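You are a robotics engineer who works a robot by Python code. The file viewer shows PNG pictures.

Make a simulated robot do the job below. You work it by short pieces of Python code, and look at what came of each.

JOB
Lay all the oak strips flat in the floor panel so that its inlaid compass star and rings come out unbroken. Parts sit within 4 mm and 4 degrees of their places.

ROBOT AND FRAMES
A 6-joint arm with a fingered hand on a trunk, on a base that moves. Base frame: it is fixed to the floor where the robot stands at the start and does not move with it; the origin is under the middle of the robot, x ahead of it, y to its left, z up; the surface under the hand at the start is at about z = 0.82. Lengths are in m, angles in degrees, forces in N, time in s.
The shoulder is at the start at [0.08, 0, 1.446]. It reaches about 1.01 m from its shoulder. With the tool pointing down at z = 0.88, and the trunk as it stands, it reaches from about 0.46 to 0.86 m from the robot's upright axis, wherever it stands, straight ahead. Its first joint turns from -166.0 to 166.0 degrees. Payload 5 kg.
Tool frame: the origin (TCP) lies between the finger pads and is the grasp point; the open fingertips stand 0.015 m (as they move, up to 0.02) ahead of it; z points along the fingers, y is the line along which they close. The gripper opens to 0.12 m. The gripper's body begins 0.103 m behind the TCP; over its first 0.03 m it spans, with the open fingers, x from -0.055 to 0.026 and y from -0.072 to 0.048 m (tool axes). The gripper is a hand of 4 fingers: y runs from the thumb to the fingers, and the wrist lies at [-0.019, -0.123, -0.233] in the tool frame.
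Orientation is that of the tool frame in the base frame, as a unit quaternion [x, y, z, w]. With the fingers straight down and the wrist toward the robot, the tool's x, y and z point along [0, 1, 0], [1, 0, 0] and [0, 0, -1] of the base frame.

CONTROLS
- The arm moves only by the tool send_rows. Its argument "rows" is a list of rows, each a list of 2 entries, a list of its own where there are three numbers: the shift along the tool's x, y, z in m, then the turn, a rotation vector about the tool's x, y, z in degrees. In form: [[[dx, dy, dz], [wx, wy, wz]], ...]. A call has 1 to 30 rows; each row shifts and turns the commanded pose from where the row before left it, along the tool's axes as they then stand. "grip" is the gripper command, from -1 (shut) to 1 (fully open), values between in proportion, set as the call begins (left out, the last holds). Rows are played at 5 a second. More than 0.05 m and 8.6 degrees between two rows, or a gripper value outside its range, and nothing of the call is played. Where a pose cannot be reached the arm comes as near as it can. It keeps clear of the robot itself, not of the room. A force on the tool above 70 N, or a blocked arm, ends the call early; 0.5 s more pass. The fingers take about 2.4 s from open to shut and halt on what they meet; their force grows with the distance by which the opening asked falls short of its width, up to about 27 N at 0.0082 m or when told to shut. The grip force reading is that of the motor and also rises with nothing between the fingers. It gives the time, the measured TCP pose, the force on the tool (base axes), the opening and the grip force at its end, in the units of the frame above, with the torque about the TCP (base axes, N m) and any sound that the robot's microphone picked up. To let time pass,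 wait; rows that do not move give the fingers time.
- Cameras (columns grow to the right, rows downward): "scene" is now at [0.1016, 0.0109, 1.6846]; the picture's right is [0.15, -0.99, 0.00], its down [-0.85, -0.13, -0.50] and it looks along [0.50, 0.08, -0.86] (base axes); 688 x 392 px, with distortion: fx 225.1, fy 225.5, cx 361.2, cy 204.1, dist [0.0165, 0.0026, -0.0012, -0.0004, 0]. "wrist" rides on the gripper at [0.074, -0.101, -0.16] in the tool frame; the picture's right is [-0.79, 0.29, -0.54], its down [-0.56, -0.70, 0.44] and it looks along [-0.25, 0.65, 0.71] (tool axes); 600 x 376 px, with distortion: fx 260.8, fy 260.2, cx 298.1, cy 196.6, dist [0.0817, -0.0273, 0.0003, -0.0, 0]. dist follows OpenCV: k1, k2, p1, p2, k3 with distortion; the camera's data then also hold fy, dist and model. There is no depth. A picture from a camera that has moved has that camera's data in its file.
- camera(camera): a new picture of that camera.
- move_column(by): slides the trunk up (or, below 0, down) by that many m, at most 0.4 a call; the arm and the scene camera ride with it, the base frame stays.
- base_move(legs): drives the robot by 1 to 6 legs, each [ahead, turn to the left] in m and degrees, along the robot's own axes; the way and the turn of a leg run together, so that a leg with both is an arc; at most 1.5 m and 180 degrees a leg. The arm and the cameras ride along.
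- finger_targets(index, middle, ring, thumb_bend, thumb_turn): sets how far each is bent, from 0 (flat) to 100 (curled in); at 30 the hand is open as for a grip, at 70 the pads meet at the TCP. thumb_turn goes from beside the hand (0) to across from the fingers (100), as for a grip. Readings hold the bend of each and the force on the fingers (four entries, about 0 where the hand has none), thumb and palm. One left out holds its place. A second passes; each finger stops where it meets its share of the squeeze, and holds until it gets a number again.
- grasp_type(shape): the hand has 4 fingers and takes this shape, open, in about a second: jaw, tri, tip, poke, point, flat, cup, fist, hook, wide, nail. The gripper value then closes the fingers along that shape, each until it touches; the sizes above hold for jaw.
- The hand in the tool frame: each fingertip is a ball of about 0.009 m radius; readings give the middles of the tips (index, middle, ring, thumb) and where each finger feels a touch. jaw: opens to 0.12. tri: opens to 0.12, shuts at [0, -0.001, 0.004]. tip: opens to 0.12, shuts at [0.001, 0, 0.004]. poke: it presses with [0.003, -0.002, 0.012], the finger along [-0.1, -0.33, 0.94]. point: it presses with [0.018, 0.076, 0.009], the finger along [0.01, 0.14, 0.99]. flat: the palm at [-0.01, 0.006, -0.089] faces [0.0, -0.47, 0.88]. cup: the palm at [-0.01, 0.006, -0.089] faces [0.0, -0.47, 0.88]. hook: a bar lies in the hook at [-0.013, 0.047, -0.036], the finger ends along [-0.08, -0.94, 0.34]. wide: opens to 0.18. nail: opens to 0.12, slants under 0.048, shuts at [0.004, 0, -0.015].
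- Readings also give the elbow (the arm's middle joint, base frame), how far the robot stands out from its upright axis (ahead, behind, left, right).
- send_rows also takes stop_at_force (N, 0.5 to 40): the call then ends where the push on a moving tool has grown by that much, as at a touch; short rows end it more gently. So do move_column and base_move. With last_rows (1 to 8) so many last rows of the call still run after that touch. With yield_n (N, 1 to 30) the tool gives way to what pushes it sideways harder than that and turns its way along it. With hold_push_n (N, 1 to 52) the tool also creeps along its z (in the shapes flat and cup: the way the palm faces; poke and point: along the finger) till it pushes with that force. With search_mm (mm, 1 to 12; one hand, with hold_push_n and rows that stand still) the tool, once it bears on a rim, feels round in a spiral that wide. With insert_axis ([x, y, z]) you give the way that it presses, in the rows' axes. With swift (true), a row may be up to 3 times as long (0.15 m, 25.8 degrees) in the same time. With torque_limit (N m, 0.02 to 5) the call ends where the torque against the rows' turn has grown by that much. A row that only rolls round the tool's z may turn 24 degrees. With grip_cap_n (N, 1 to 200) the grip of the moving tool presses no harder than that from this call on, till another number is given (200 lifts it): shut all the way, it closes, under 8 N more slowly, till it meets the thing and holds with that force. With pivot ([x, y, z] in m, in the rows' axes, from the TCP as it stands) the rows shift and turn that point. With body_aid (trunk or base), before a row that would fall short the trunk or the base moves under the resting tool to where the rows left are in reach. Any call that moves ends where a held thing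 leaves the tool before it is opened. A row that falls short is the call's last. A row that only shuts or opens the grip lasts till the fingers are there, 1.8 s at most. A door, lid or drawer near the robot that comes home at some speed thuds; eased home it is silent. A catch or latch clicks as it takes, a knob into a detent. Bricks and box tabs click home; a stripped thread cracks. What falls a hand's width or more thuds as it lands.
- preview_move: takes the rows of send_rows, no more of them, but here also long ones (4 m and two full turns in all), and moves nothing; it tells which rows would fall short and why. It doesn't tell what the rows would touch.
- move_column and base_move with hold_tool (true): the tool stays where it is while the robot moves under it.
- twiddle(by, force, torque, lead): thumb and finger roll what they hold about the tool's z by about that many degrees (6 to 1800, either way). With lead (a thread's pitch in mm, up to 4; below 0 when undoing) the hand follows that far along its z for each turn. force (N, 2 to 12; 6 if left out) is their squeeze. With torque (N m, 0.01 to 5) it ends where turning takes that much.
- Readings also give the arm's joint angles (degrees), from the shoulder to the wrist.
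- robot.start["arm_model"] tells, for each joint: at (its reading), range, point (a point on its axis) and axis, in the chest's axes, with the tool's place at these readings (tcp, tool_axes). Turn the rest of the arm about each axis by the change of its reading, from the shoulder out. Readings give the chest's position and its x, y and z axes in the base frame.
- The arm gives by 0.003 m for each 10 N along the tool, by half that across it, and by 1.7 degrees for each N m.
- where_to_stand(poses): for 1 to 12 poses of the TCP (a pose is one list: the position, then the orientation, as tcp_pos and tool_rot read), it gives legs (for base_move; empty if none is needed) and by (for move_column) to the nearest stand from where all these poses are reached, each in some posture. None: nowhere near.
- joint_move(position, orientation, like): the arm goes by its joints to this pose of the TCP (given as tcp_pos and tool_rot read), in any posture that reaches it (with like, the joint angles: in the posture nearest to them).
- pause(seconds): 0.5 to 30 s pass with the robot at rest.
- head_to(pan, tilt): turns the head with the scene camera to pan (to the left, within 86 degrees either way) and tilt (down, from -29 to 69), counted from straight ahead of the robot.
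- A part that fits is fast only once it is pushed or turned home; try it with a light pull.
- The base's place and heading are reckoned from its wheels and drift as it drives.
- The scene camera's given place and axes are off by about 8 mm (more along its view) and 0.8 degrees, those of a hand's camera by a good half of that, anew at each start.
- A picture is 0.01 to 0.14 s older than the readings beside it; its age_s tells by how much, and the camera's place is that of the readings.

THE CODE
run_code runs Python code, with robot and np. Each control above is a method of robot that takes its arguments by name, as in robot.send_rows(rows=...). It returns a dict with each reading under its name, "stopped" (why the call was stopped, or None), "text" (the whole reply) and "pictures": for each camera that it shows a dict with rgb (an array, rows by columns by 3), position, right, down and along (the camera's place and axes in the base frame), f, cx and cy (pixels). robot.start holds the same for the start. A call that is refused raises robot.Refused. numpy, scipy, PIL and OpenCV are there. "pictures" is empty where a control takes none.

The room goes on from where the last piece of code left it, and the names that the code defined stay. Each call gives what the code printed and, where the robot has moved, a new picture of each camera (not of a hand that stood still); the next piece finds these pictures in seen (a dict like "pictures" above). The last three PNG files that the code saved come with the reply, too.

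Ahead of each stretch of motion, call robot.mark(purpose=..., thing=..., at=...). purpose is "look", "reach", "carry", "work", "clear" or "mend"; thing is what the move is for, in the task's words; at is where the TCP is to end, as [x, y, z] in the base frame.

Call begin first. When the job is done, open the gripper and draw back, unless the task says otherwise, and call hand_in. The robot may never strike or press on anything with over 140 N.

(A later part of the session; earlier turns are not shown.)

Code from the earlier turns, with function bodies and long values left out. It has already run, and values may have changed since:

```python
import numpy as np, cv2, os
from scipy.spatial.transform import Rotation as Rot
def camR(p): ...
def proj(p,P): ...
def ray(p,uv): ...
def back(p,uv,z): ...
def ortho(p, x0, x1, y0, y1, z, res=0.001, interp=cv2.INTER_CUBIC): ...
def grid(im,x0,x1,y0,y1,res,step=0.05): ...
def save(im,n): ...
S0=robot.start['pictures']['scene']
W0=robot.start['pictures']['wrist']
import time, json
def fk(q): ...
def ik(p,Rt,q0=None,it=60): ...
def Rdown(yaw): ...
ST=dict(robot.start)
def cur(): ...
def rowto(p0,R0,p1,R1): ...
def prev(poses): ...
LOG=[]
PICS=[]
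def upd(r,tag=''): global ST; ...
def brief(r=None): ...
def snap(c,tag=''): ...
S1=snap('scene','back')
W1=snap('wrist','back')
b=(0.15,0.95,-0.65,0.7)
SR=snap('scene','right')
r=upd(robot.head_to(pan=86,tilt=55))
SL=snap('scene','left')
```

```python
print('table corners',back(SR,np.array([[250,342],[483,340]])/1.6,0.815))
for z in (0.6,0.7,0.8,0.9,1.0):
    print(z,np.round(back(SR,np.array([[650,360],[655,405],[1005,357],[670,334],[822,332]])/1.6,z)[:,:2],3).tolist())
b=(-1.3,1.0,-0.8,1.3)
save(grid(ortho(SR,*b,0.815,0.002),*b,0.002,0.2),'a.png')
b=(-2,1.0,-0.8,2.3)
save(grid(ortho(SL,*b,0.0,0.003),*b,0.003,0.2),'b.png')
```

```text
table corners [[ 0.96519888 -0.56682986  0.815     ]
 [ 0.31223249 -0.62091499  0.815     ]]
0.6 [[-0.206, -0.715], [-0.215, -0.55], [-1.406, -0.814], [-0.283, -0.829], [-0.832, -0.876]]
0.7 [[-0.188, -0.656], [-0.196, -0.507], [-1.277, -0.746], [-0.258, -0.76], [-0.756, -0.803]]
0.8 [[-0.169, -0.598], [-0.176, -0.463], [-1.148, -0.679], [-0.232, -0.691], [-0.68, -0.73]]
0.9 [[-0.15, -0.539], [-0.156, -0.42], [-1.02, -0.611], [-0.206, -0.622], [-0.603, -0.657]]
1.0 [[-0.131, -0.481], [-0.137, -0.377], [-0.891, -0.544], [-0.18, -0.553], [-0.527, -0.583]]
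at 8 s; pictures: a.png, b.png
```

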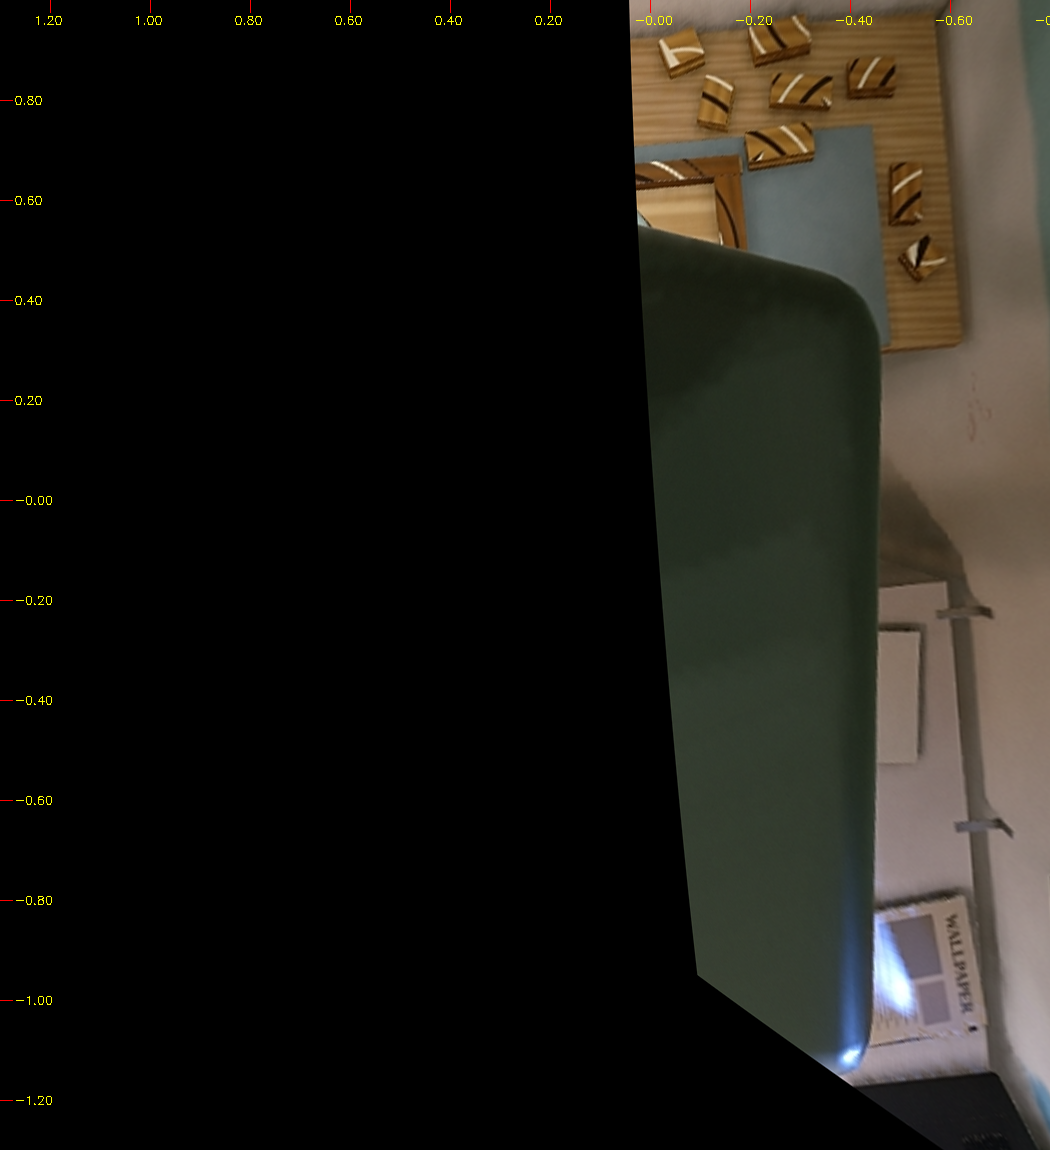

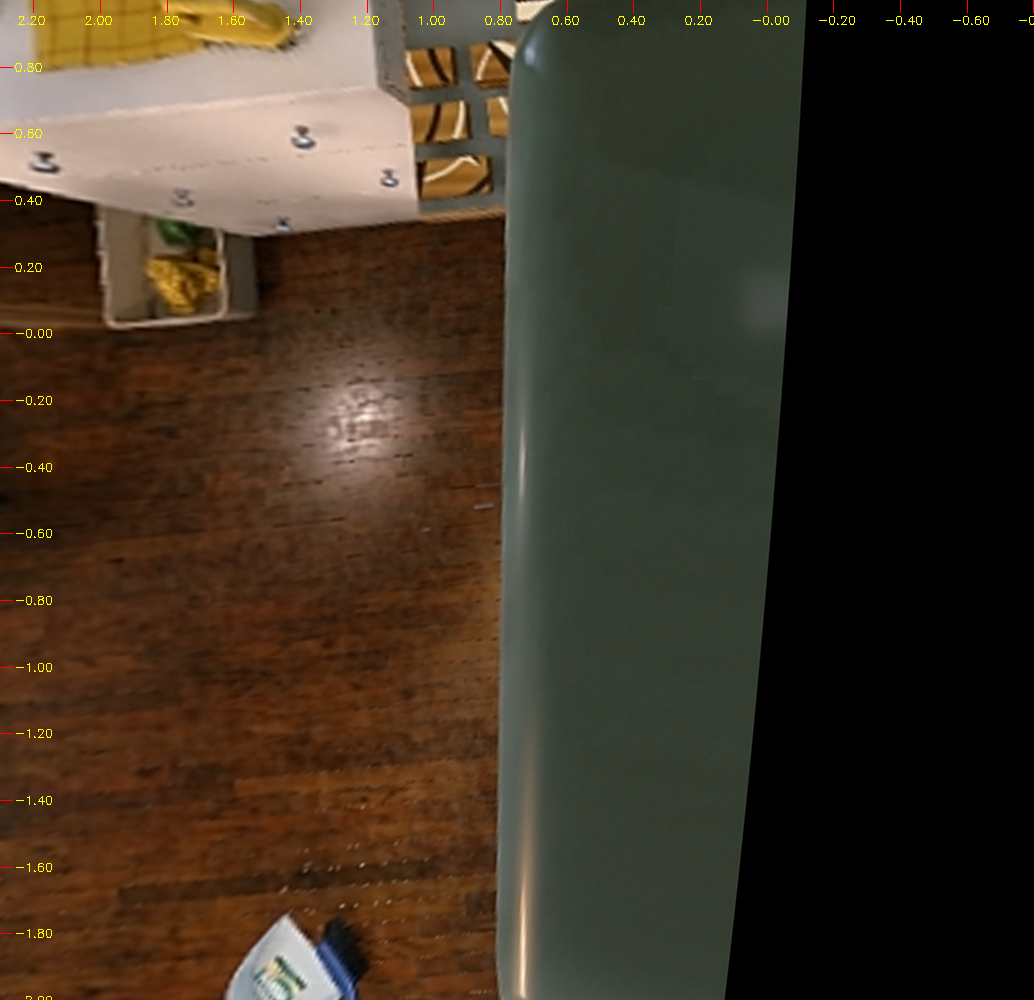

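```python
import re
def reach_ok(poses):
    t=prev(poses)
    return t.startswith('every row'),t
bx=np.array(ST['chest position'])[:2]
t0=time.time()
for dz in (0,0.1):
  for ang in (0,30,60):
    for yaw in (0,):
        s=''
        u=np.array([np.cos(np.radians(ang)),np.sin(np.radians(ang))])
        ds=np.arange(0.52,0.27,-0.02)
        poses=[([*(bx+0.6*u),0.95+dz],Rdown(ang+yaw))]+[([*(bx+d*u),0.85+dz],Rdown(ang+yaw)) for d in ds]
        ok,t=reach_ok(poses)
        m=re.search(r'row (\d+)',t)
        print(dz,ang,yaw,'ok to',ds[int(m.group(1))-3].round(2) if m else 'all',t[:t.find(';')][-50:])
for dz in (-0.1,0,0.1):
  for yaw in (0,30,60,90,-30,-60,-90):
        ang=0
        u=np.array([1.,0])
        ds=np.arange(0.52,0.27,-0.02)
        poses=[([*(bx+0.6*u),0.95+dz],Rdown(ang+yaw))]+[([*(bx+d*u),0.85+dz],Rdown(ang+yaw)) for d in ds]
        ok,t=reach_ok(poses)
        m=re.search(r'row (\d+)',t)
        print(dz,ang,yaw,'ok to',(ds[int(m.group(1))-3].round(2) if int(m.group(1))>2 else 'none') if m else 'all',t[:t.find(';')][-50:])
print(time.time()-t0)
```

```text
0 0 0 ok to 0.46 13, 14 (row 6: the arm would meet the robot's body
0 30 0 ok to 0.46 13, 14 (row 6: the arm would meet the robot's body
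0 60 0 ok to all 844], [0.168, 0.285, 0.849], [0.068, 0.183, 0.847]
0.1 0 0 ok to 0.44 13, 14 (row 7: the arm would meet the robot's body
0.1 30 0 ok to 0.44 13, 14 (row 7: the arm would meet the robot's body
0.1 60 0 ok to all 944], [0.168, 0.285, 0.949], [0.068, 0.183, 0.947]
-0.1 0 0 ok to 0.46 13, 14 (row 6: the arm would meet the robot's body
-0.1 0 30 ok to 0.44 13, 14 (row 7: the arm would meet the robot's body
-0.1 0 60 ok to 0.36 3, 14 (row 11: the arm would meet the robot's body
-0.1 0 90 ok to 0.3 ow 14 (row 14: the arm would meet the robot's body
-0.1 0 -30 ok to 0.46 13, 14 (row 6: the arm would meet the robot's body
-0.1 0 -60 ok to 0.4 13, 14 (row 9: the arm would meet the robot's body
-0.1 0 -90 ok to 0.34 3, 14 (row 12: the arm would meet the robot's body
0 0 0 ok to 0.46 13, 14 (row 6: the arm would meet the robot's body
0 0 30 ok to 0.44 13, 14 (row 7: the arm would meet the robot's body
0 0 60 ok to 0.36 3, 14 (row 11: the arm would meet the robot's body
0 0 90 ok to 0.32 (row 13: joint 5 at its end (1 is at the shoulder)
0 0 -30 ok to 0.46 13, 14 (row 6: the arm would meet the robot's body
0 0 -60 ok to 0.42 13, 14 (row 8: the arm would meet the robot's body
0 0 -90 ok to none  (row 1: joint 5 at its end (1 is at the shoulder)
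0.1 0 0 ok to 0.44 13, 14 (row 7: the arm would meet the robot's body
0.1 0 30 ok to 0.4 13, 14 (row 9: the arm would meet the robot's body
0.1 0 60 ok to 0.34 3, 14 (row 12: the arm would meet the robot's body
0.1 0 90 ok to none  (row 1: joint 5 at its end (1 is at the shoulder)
0.1 0 -30 ok to 0.44 13, 14 (row 7: the arm would meet the robot's body
0.1 0 -60 ok to 0.38 3, 14 (row 10: the arm would meet the robot's body
0.1 0 -90 ok to none  (row 1: joint 5 at its end (1 is at the shoulder)
9.119225978851318
at 8 s; pictures: scene, wrist
```

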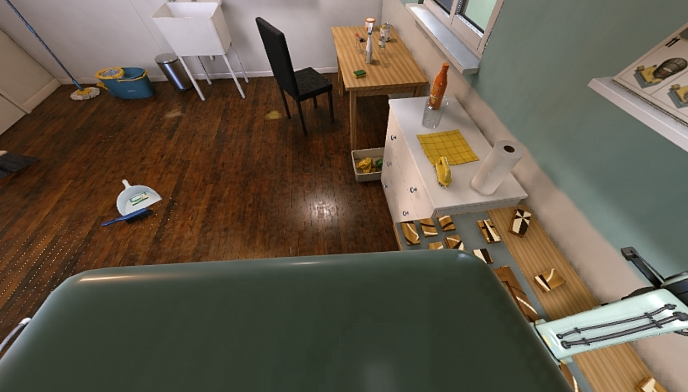

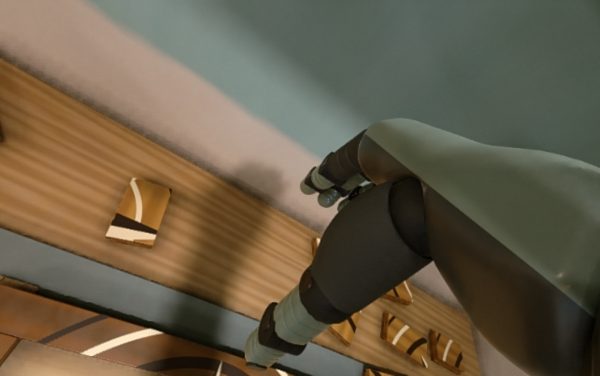

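```python
def enh(im,g=1.25): return np.clip(im.astype(float)*g,0,255).astype(np.uint8)
b=(0.2,0.85,0.2,0.65)
ims=[grid(enh(ortho(p,*b,0.84,0.0008)),*b,0.0008) for p in (S0,S1,SL)]
save(np.hstack(ims),'a.png')
b=(0.38,0.93,-0.6,0.05)
ims=[grid(enh(ortho(p,*b,0.84,0.0009)),*b,0.0009) for p in (S1,SR)]
save(np.hstack(ims),'b.png')
```

```text
at 8 s; pictures: a.png, b.png
```

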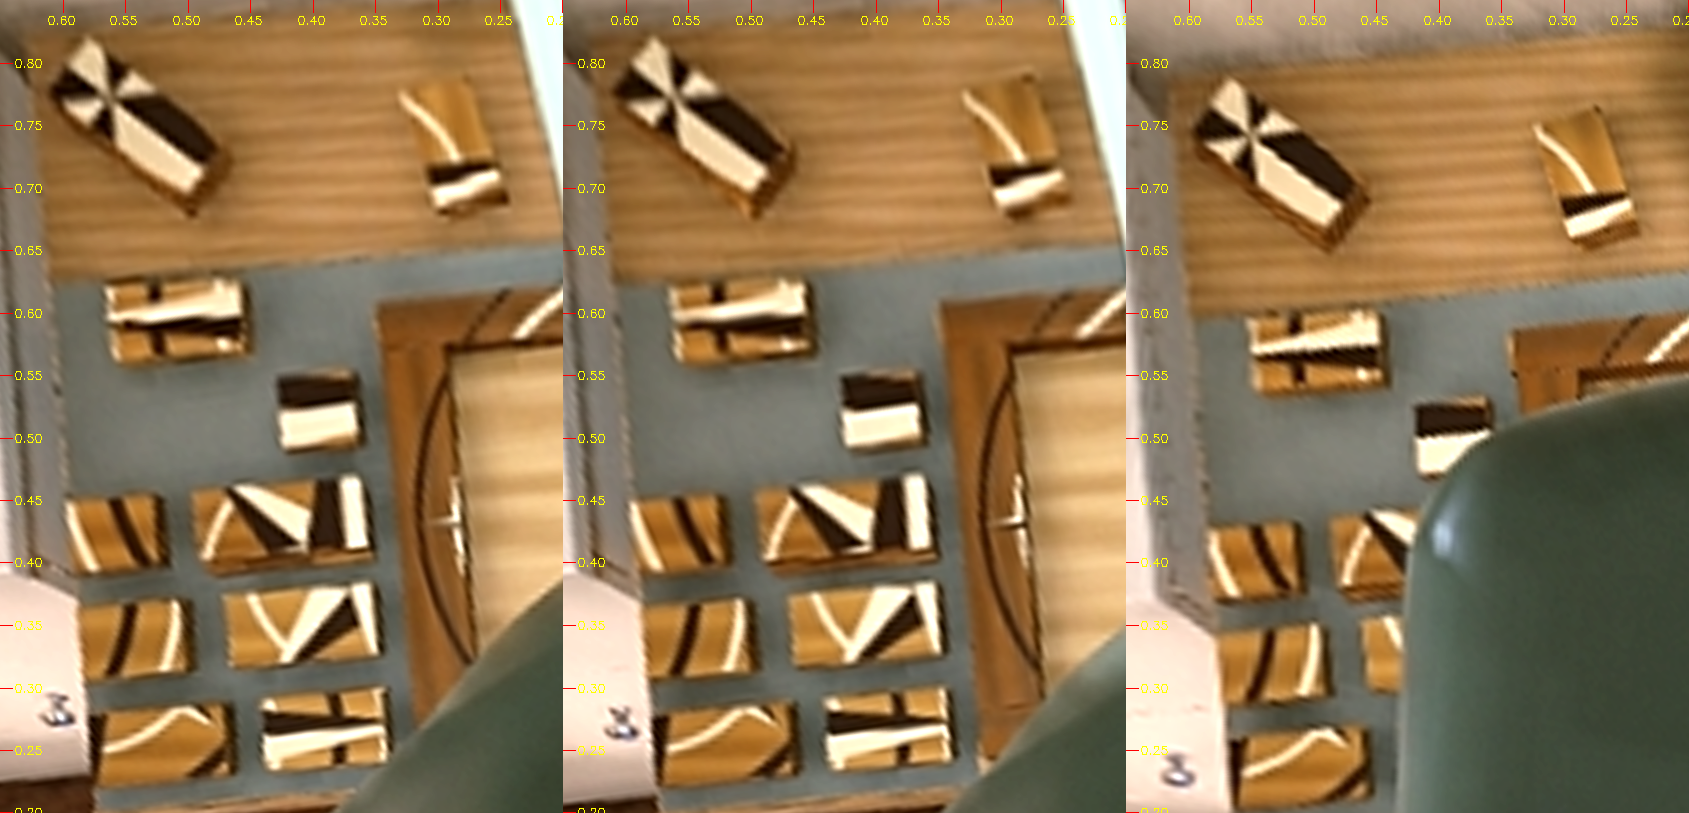

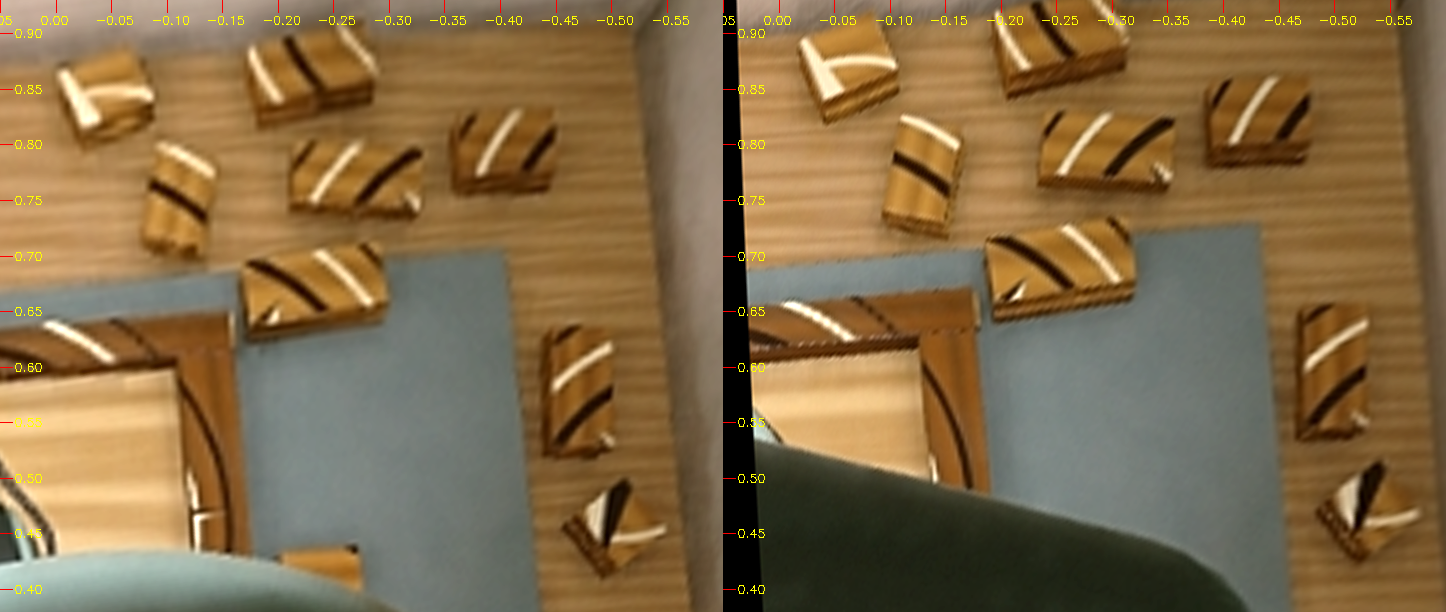

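```python
def zoom(p,x0,x1,y0,y1,k=5,g=1.3): return enh(cv2.resize(p['rgb'][y0:y1,x0:x1],None,fx=k,fy=k,interpolation=cv2.INTER_CUBIC),g)
save(np.hstack([zoom(W0,60,180,180,290,6),zoom(W0,310,480,266,376,6)]),'a.png')
save(np.hstack([zoom(SR,50,290,205,380,6)]),'b.png')
```

```text
at 8 s; pictures: a.png, b.png
```

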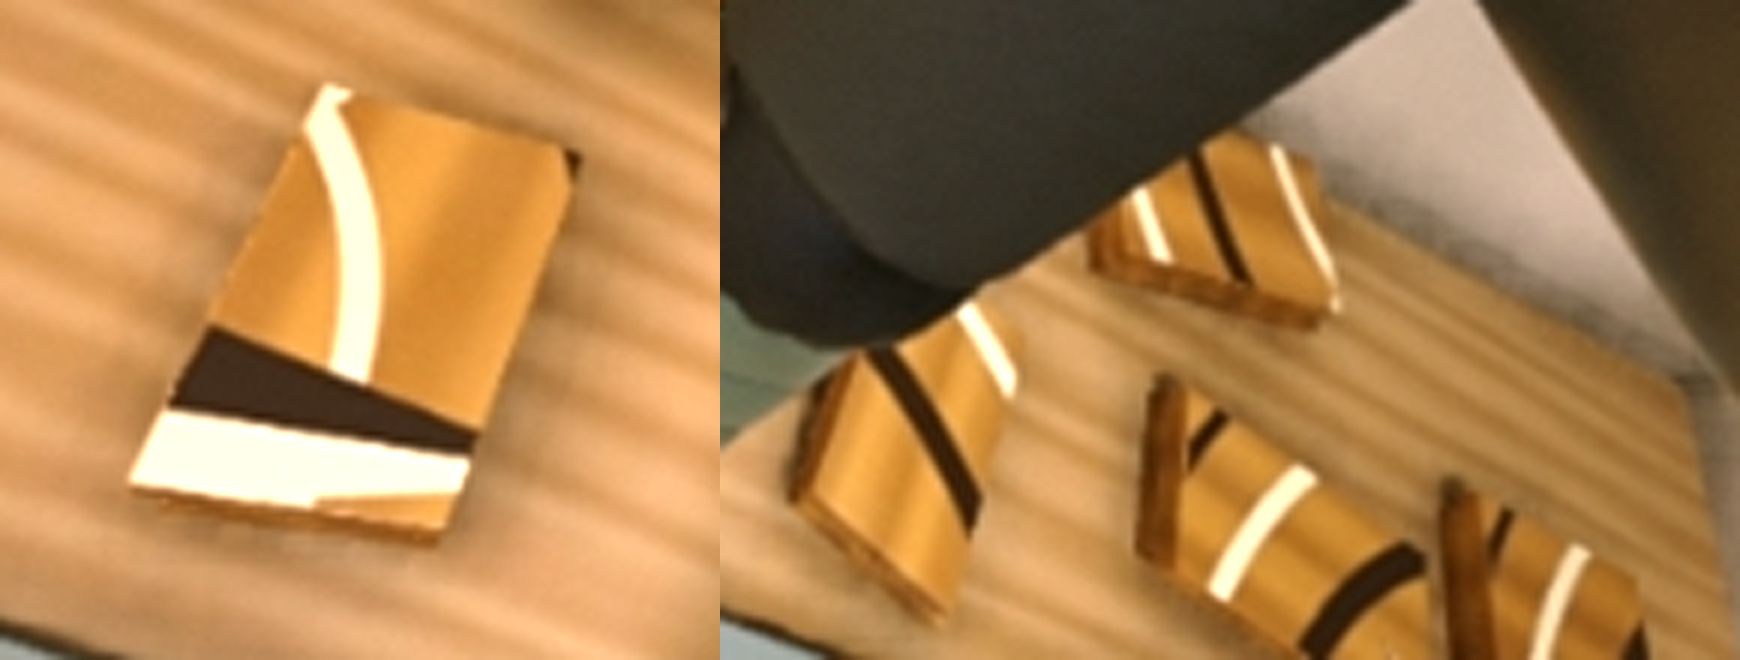

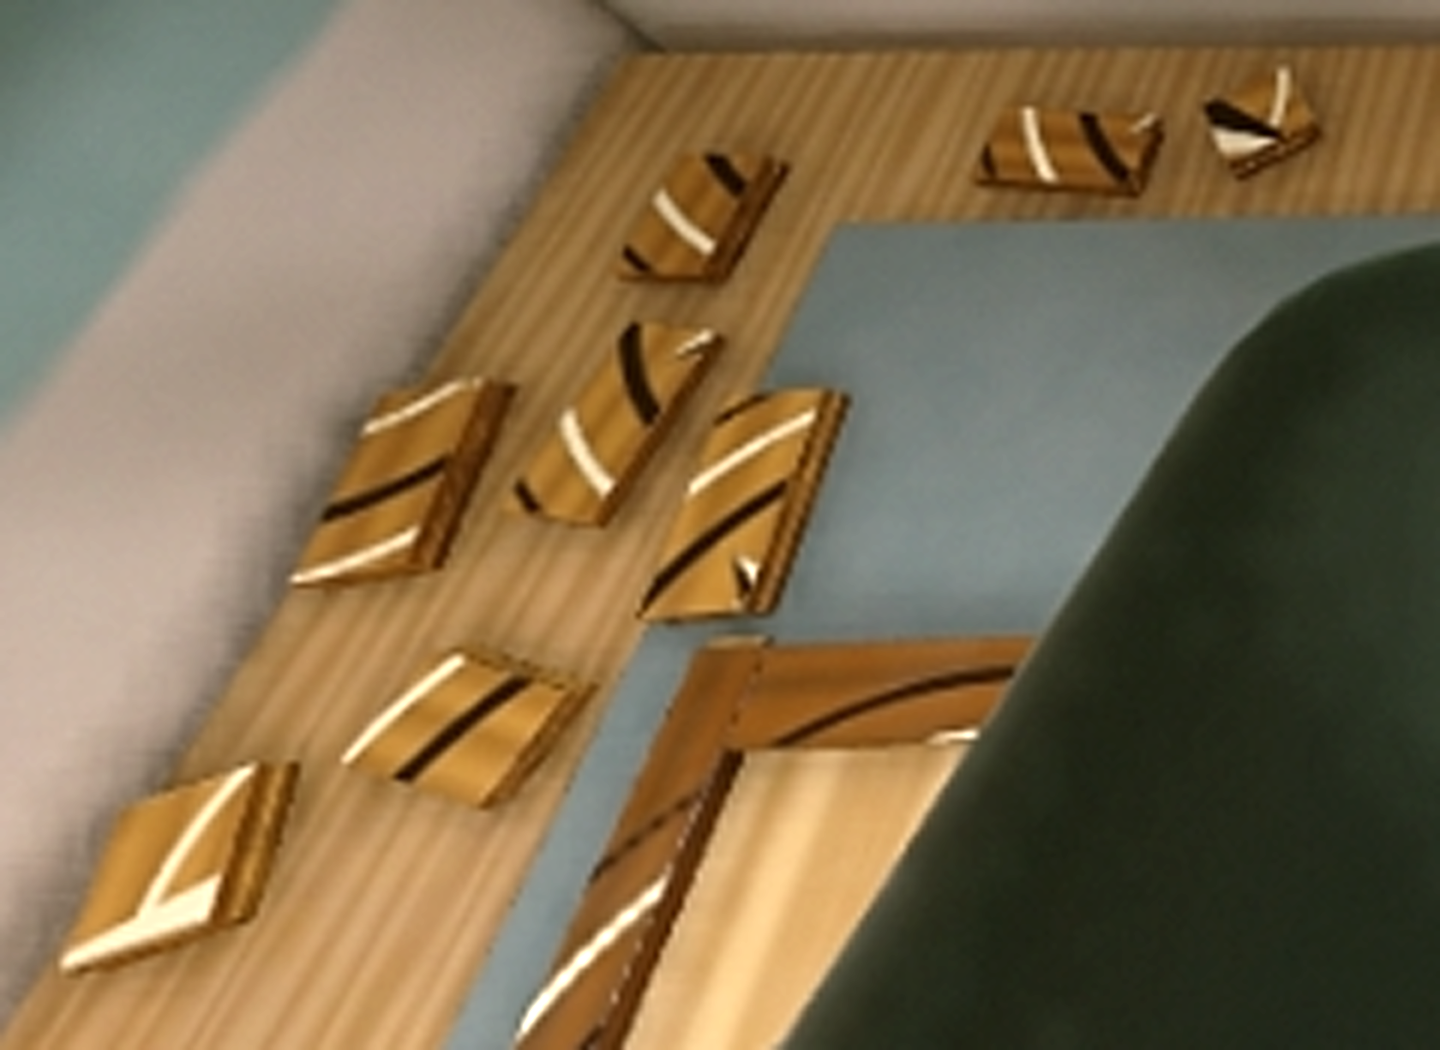

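```python
from scipy.spatial.transform import Slerp
CMD=list(cur())
def sync(): 
    global CMD; CMD=list(cur())
def plan(wps,v=0.045,w=8.0,blend=0.04,start=None,ease=True):
    """wps: list of (p,R). returns list of poses, one per row; corners rounded, eased"""
    p0,R0=start or CMD
    P=[np.array(p0)]+[np.array(p,float) for p,_ in wps]; Rs=Rot.from_matrix([R0]+[R for _,R in wps])
    L=[max(np.linalg.norm(P[i+1]-P[i])/v,np.degrees((Rs[i].inv()*Rs[i+1]).magnitude())/w,1e-4) for i in range(len(P)-1)]
    s=np.r_[0,np.cumsum(L)];sl=Slerp(s,Rs);P=np.array(P)
    def pos(t): return np.stack([np.interp(t,s,P[:,k]) for k in range(3)],-1)
    T=s[-1]
    n=int(np.ceil(T+(1.0 if ease and T>1.5 else 0)-1e-6));n=max(n,1)
    wt=np.ones(n)
    if ease and T>1.5: wt[0]=0.5;wt[-1]=0.5
    ts=np.cumsum(wt)/wt.sum()*T
    out=[]
    for t in ts:
        t=min(t,T);h=min(blend/v,t,T-t)
        tt=np.clip(t+np.linspace(-h,h,9),0,T)
        out.append((pos(tt).mean(0),sl(tt).mean().as_matrix()))
    return out
def torows(poses,start=None):
    p,R=start or CMD;rows=[]
    for p1,R1 in poses:
        rows.append(rowto(p,R,p1,R1));p,R=p1,R1
    return rows
def play(poses,tag='',still=0,**kw):
    global CMD
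    poses=list(poses)+[poses[-1] if poses else tuple(CMD)]*still
    while poses:
        ch,poses=poses[:30],poses[30:]
        r=upd(robot.send_rows(rows=torows(ch),**kw),tag)
        if r['stopped'] or 'commanded pose is now' in r['text']:
            sync();print('STOP:',r['stopped']);return r
        CMD=[np.array(ch[-1][0]),ch[-1][1]]
    extra=[l for l in r['text'].split('\n') if ':' not in l or l.split(':')[0] not in robot.start]
    if extra: print('  >',' | '.join(extra))
    return r
def go(wps,tag='',v=0.045,w=8.0,blend=0.04,still=0,**kw): return play(plan(wps,v,w,blend),tag,still,**kw)
def check(wps,**k):
    ps=plan(wps,**k)
    if len(ps)>30: ps=ps[1::2]+[ps[-1]]
    return robot.preview_move(rows=torows(ps))['text'].split('\n')[0]
# wrist camera in the tool frame
p,R=np.array(W0['st']['tcp_pos']),Rot.from_quat(W0['st']['tool_rot']).as_matrix()
WC_t=R.T@(W0['position']-p);WC_R=camR(W0)@R
print(WC_t,WC_R)
def fakecam(p,R):
    d={k:W0[k] for k in('f','fy','cx','cy','dist')};M=WC_R@R.T
    d.update(position=np.array(p)+R@WC_t,right=M[0],down=M[1],along=M[2]);return d
HM=np.ones((376,600),np.uint8)*255
cv2.fillPoly(HM,[np.array([(240,372),(245,340),(262,305),(298,280),(322,210),(298,190),(305,170),(365,120),(400,115),(600,160),(600,376),(475,376),(435,275),(335,330),(305,358),(270,372)])],0)
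def footprint(p,R,b=(0.15,0.95,-0.65,0.7),res=0.0025):
    c=fakecam(p,R);c['rgb']=HM
    m=ortho(c,*b,0.84,res,cv2.INTER_NEAREST)>0
    im=ortho(S1,*b,0.84,res);im[~m]//=4
    return im
cands=[([0.45,0.25,1.03],Rdown(-60)),([0.45,-0.05,1.03],Rdown(-70)),([0.36,0.22,1.03],Rdown(60)),([0.50,0.28,1.03],Rdown(45)),([0.58,-0.15,1.03],Rdown(-20)),([0.42,0.0,1.03],Rdown(50))]
ims=[footprint(*c) for c in cands]
save(np.vstack([np.hstack(ims[:3]),np.hstack(ims[3:])]),'a.png')
for c in cands: print(check([c]))
```

```text
[ 0.07342458 -0.10042458 -0.15865442] [[-0.78813329  0.29003329 -0.54282607]
 [-0.56182503 -0.69937497  0.44199544]
 [-0.25131098  0.65331098  0.71412191]]
would fall short: row 6, 7, 8, 9 (row 6: joint 5 at its end (1 is at the shoulder); short by 0.007 m and 2.0 degrees; no clear posture reaches the last pose from here; it does with the base -0.2 m ahead and 0.0 to the left; it does with the tool turned by [15.0, -26.0, 0.0] degrees about the base axes; with body_aid the robot looks for a place from which the rows are in reach)
would fall short: row 8, 9, 10 (row 8: joint 5 at its end (1 is at the shoulder); short by 0.008 m and 2.0 degrees; the last pose is in reach with the trunk moved by 0.05 m; with body_aid the robot looks for a place from which the rows are in reach)
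every row is in reach
every row is in reach
every row is in reach
every row is in reach
at 8 s; pictures: scene, wrist, a.png
```

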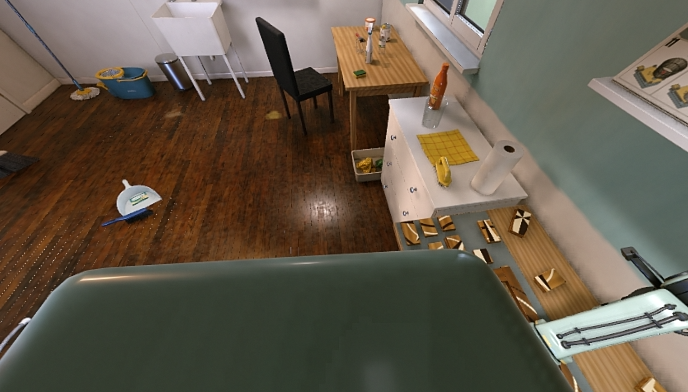

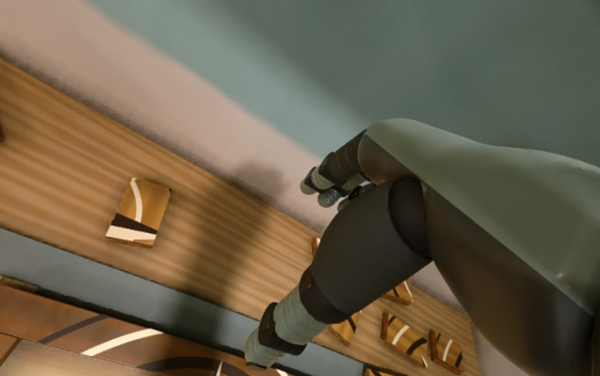

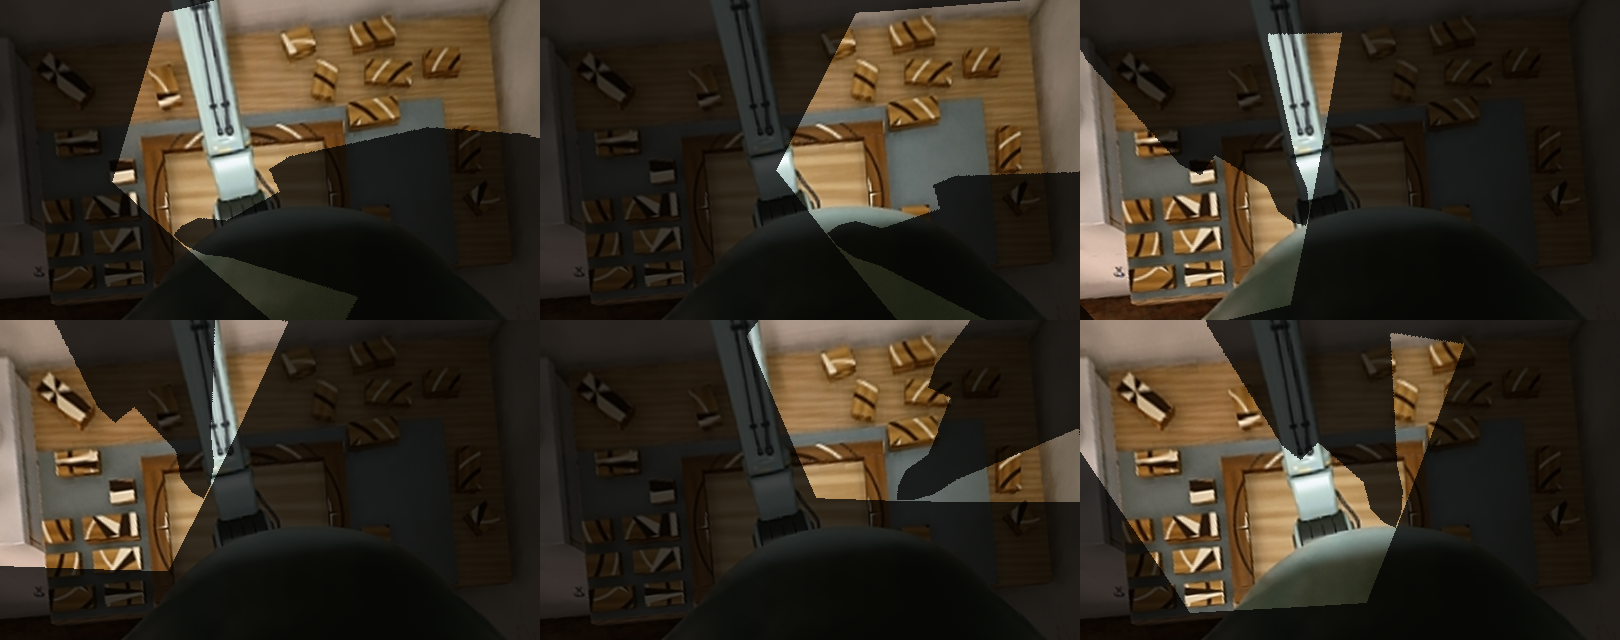

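```python
def wsnap(tag):
    return snap('wrist',tag)
SV=[([0.54,-0.10,1.02],Rdown(-45)),([0.36,-0.34,1.02],Rdown(10)),([0.42,-0.02,1.02],Rdown(52)),([0.38,0.27,1.02],Rdown(62))]
print(check(SV))
robot.mark(purpose='look',thing='oak strips and floor panel',at=SV[0][0])
upd(robot.head_to(pan=0,tilt=55))
V=[]
for i,(p,R) in enumerate(SV[:2]):
    robot.mark(purpose='look',thing='oak strips and floor panel',at=p)
    go([(p,R)],'survey');brief()
    V.append(wsnap('survey%d'%i)); snap('scene','survey%d'%i)
save(cv2.resize(V[0]['rgb'],None,fx=2,fy=2,interpolation=cv2.INTER_CUBIC),'a.png')
save(cv2.resize(V[1]['rgb'],None,fx=2,fy=2,interpolation=cv2.INTER_CUBIC),'b.png')
```

```text
would fall short: row 17 (row 17: joint 5 at its end (1 is at the shoulder); short by 0.044 m and 6.0 degrees; another posture of the arm reaches the last pose; with body_aid the robot looks for a place from which the rows are in reach)
  > joints allow a turn about the tool's z of: [30.0, -100.0] | stops so far: 1
t 12.3 tcp [0.5393, -0.0998, 1.0194] yaw -44.8 z [ 0.004 -0.    -1.   ] F [0.0, 0.2, -0.2] w 0.1196 gf 0.1 base [-0.0408, -0.0, 0.4] stop None
  > joints allow a turn about the tool's z of: [120.0, 0.0] | stops so far: 1
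t 14.3 tcp [0.3593, -0.3392, 1.0205] yaw 10.2 z [ 0.005  0.006 -1.   ] F [-0.9, -0.9, 0.0] w 0.1196 gf 0.1 base [-0.0408, -0.0, 0.4] stop None
at 14 s; pictures: scene, wrist, a.png, b.png
```

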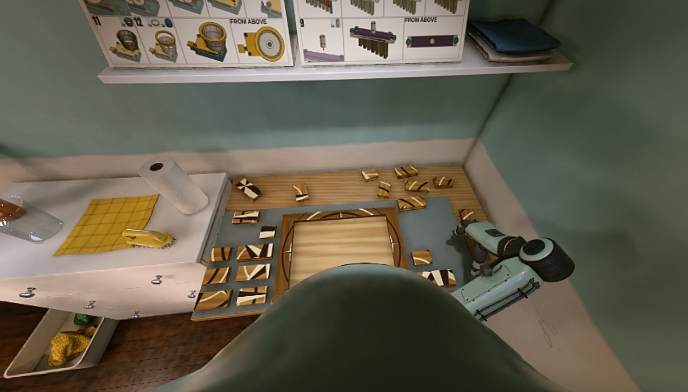

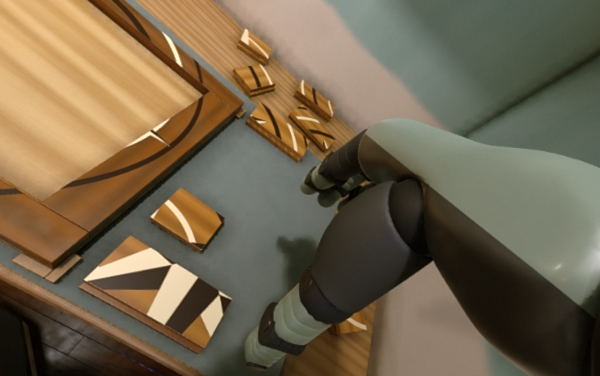

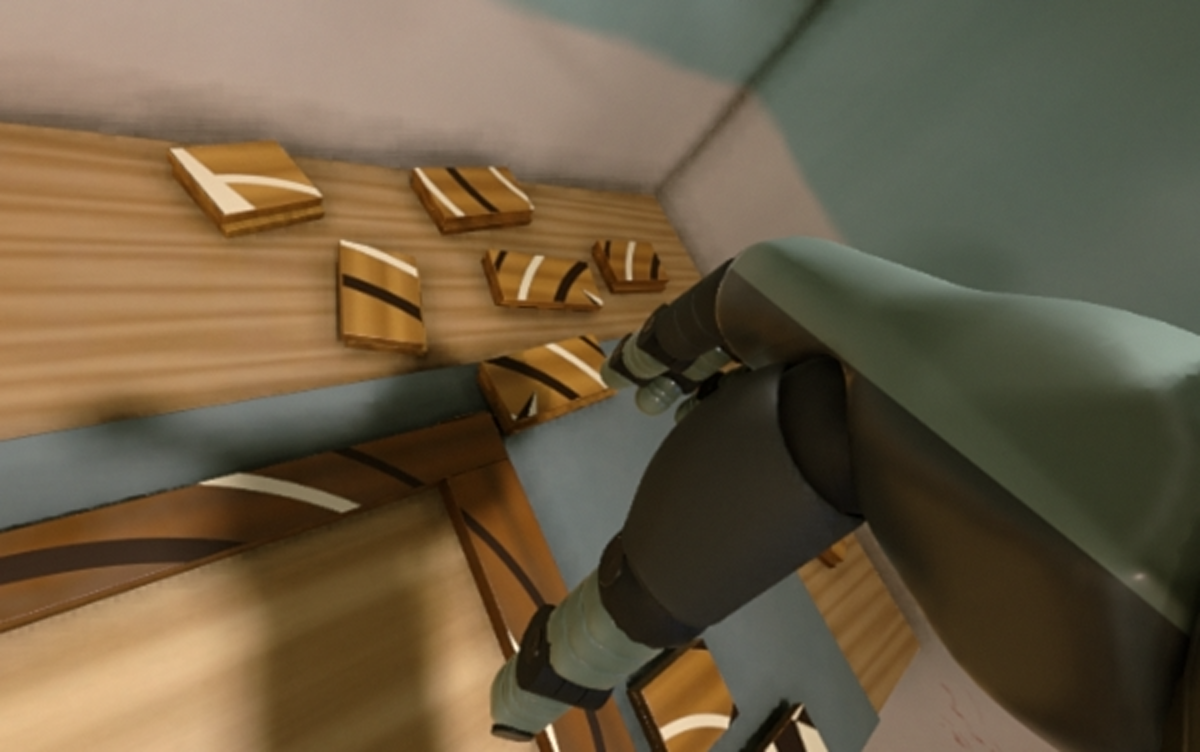

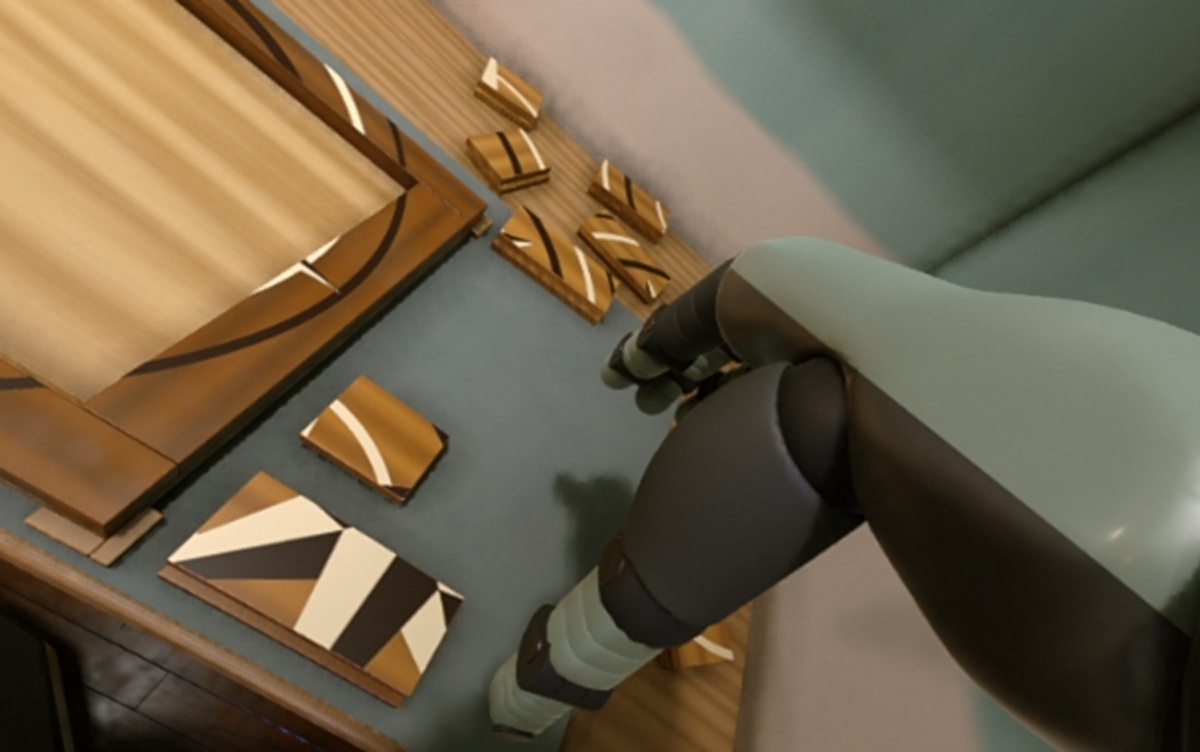

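```python
wp=[([0.42,-0.16,1.01],Rdown(25)),([0.42,-0.02,1.01],Rdown(52))]
c=check(wp+[SV[3]]);print(c)
if c.startswith('every'):
    robot.mark(purpose='look',thing='oak strips and floor panel',at=wp[-1][0])
    go(wp,'survey');brief();V.append(wsnap('survey2'))
    robot.mark(purpose='look',thing='oak strips and floor panel',at=SV[3][0])
    go([SV[3]],'survey');brief();V.append(wsnap('survey3'));snap('scene','survey3')
    save(cv2.resize(V[2]['rgb'],None,fx=2,fy=2,interpolation=cv2.INTER_CUBIC),'a.png')
    save(cv2.resize(V[3]['rgb'],None,fx=2,fy=2,interpolation=cv2.INTER_CUBIC),'b.png')
```

```text
every row is in reach
  > joints allow a turn about the tool's z of: [110.0, 0.0] | stops so far: 1
t 16.7 tcp [0.4199, -0.0197, 1.0103] yaw 51.9 z [ 0.002 -0.001 -1.   ] F [1.0, -0.6, 0.3] w 0.1196 gf 0.0 base [-0.0408, -0.0, 0.4] stop None
  > joints allow a turn about the tool's z of: [80.0, -30.0] | stops so far: 1
t 18.8 tcp [0.3799, 0.27, 1.0188] yaw 61.8 z [-0.003 -0.005 -1.   ] F [0.0, -0.7, 0.5] w 0.1196 gf 0.1 base [-0.0408, -0.0, 0.4] stop None
at 19 s; pictures: scene, wrist, a.png, b.png
```

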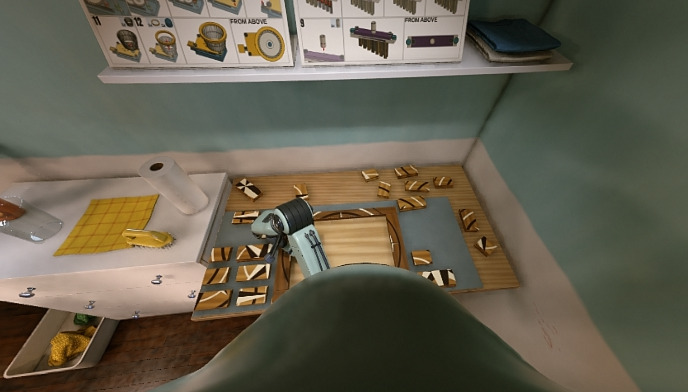

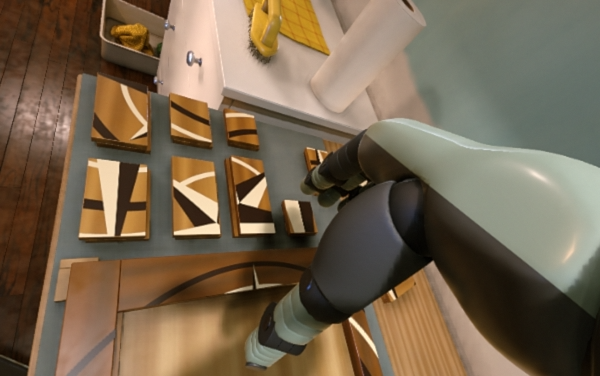

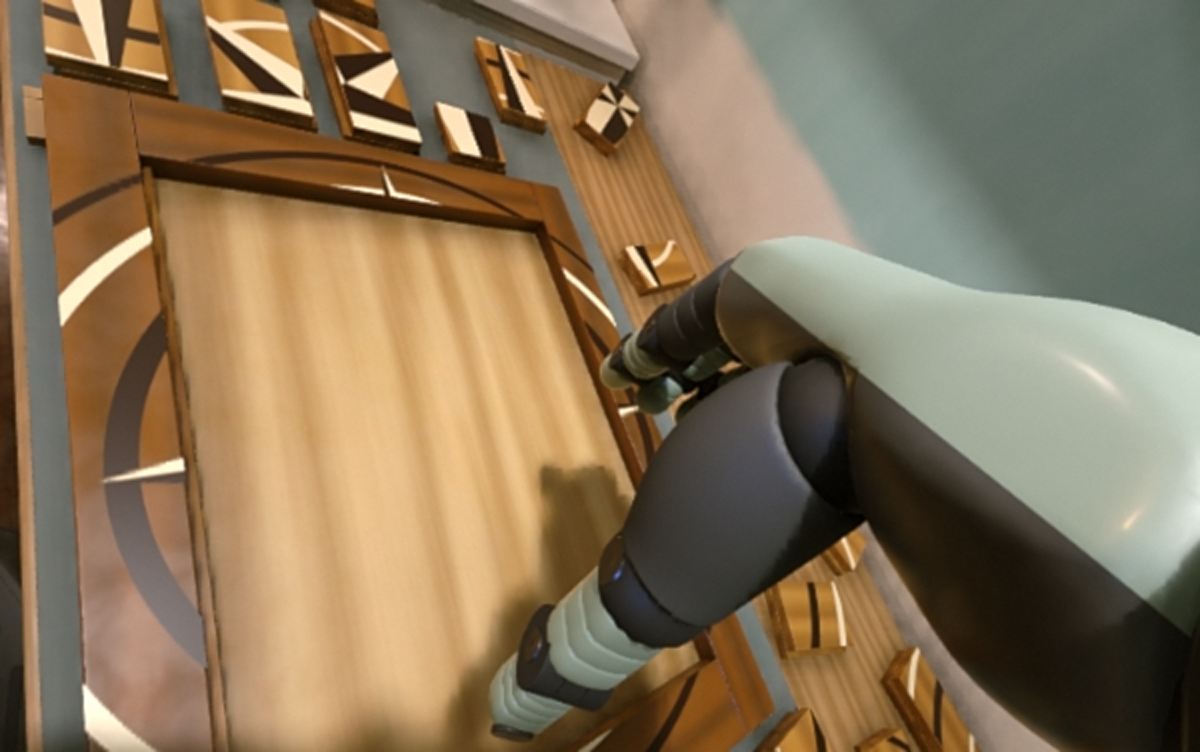

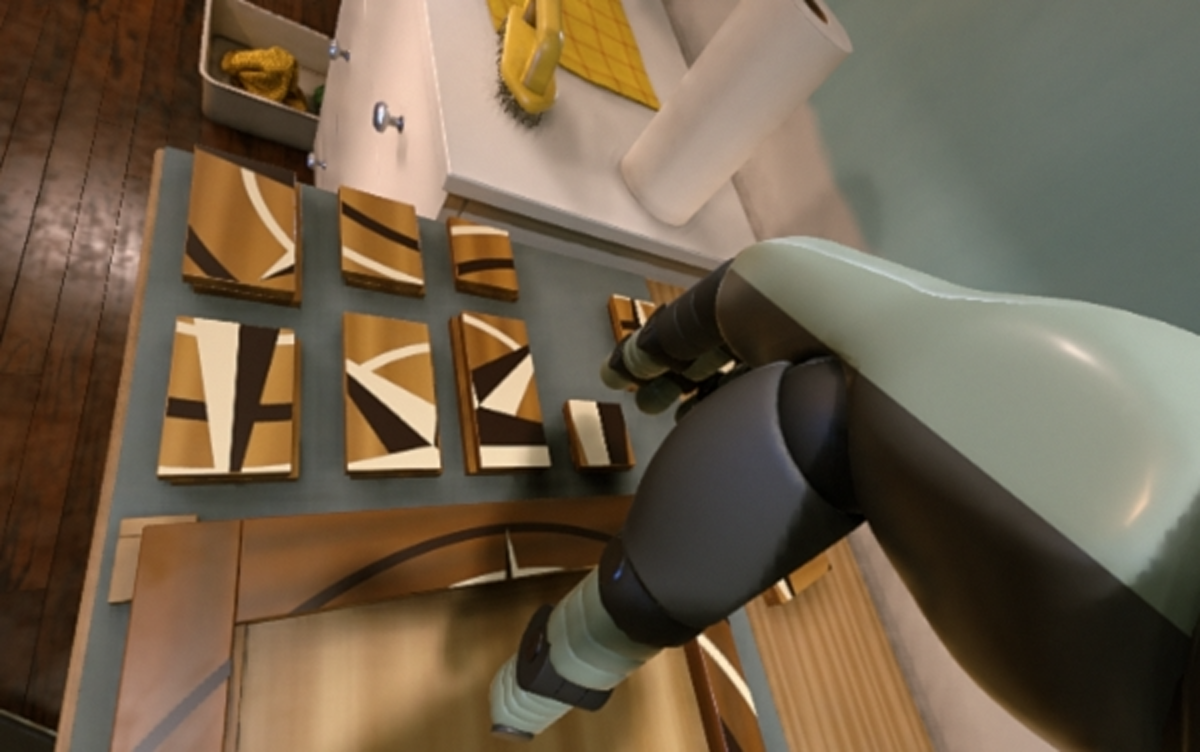

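```python
save(zoom(V[3],70,330,60,250,6,1.4),'a.png')
save(np.hstack([zoom(V[2],10,220,0,190,5,1.4),zoom(V[2],220,360,0,190,5,1.4)]),'b.png')
save(np.hstack([zoom(V[1],70,240,175,365,5,1.4),zoom(V[1],190,350,20,172,6.25,1.4)]),'c.png')
```

```text
at 19 s; pictures: a.png, b.png, c.png
```

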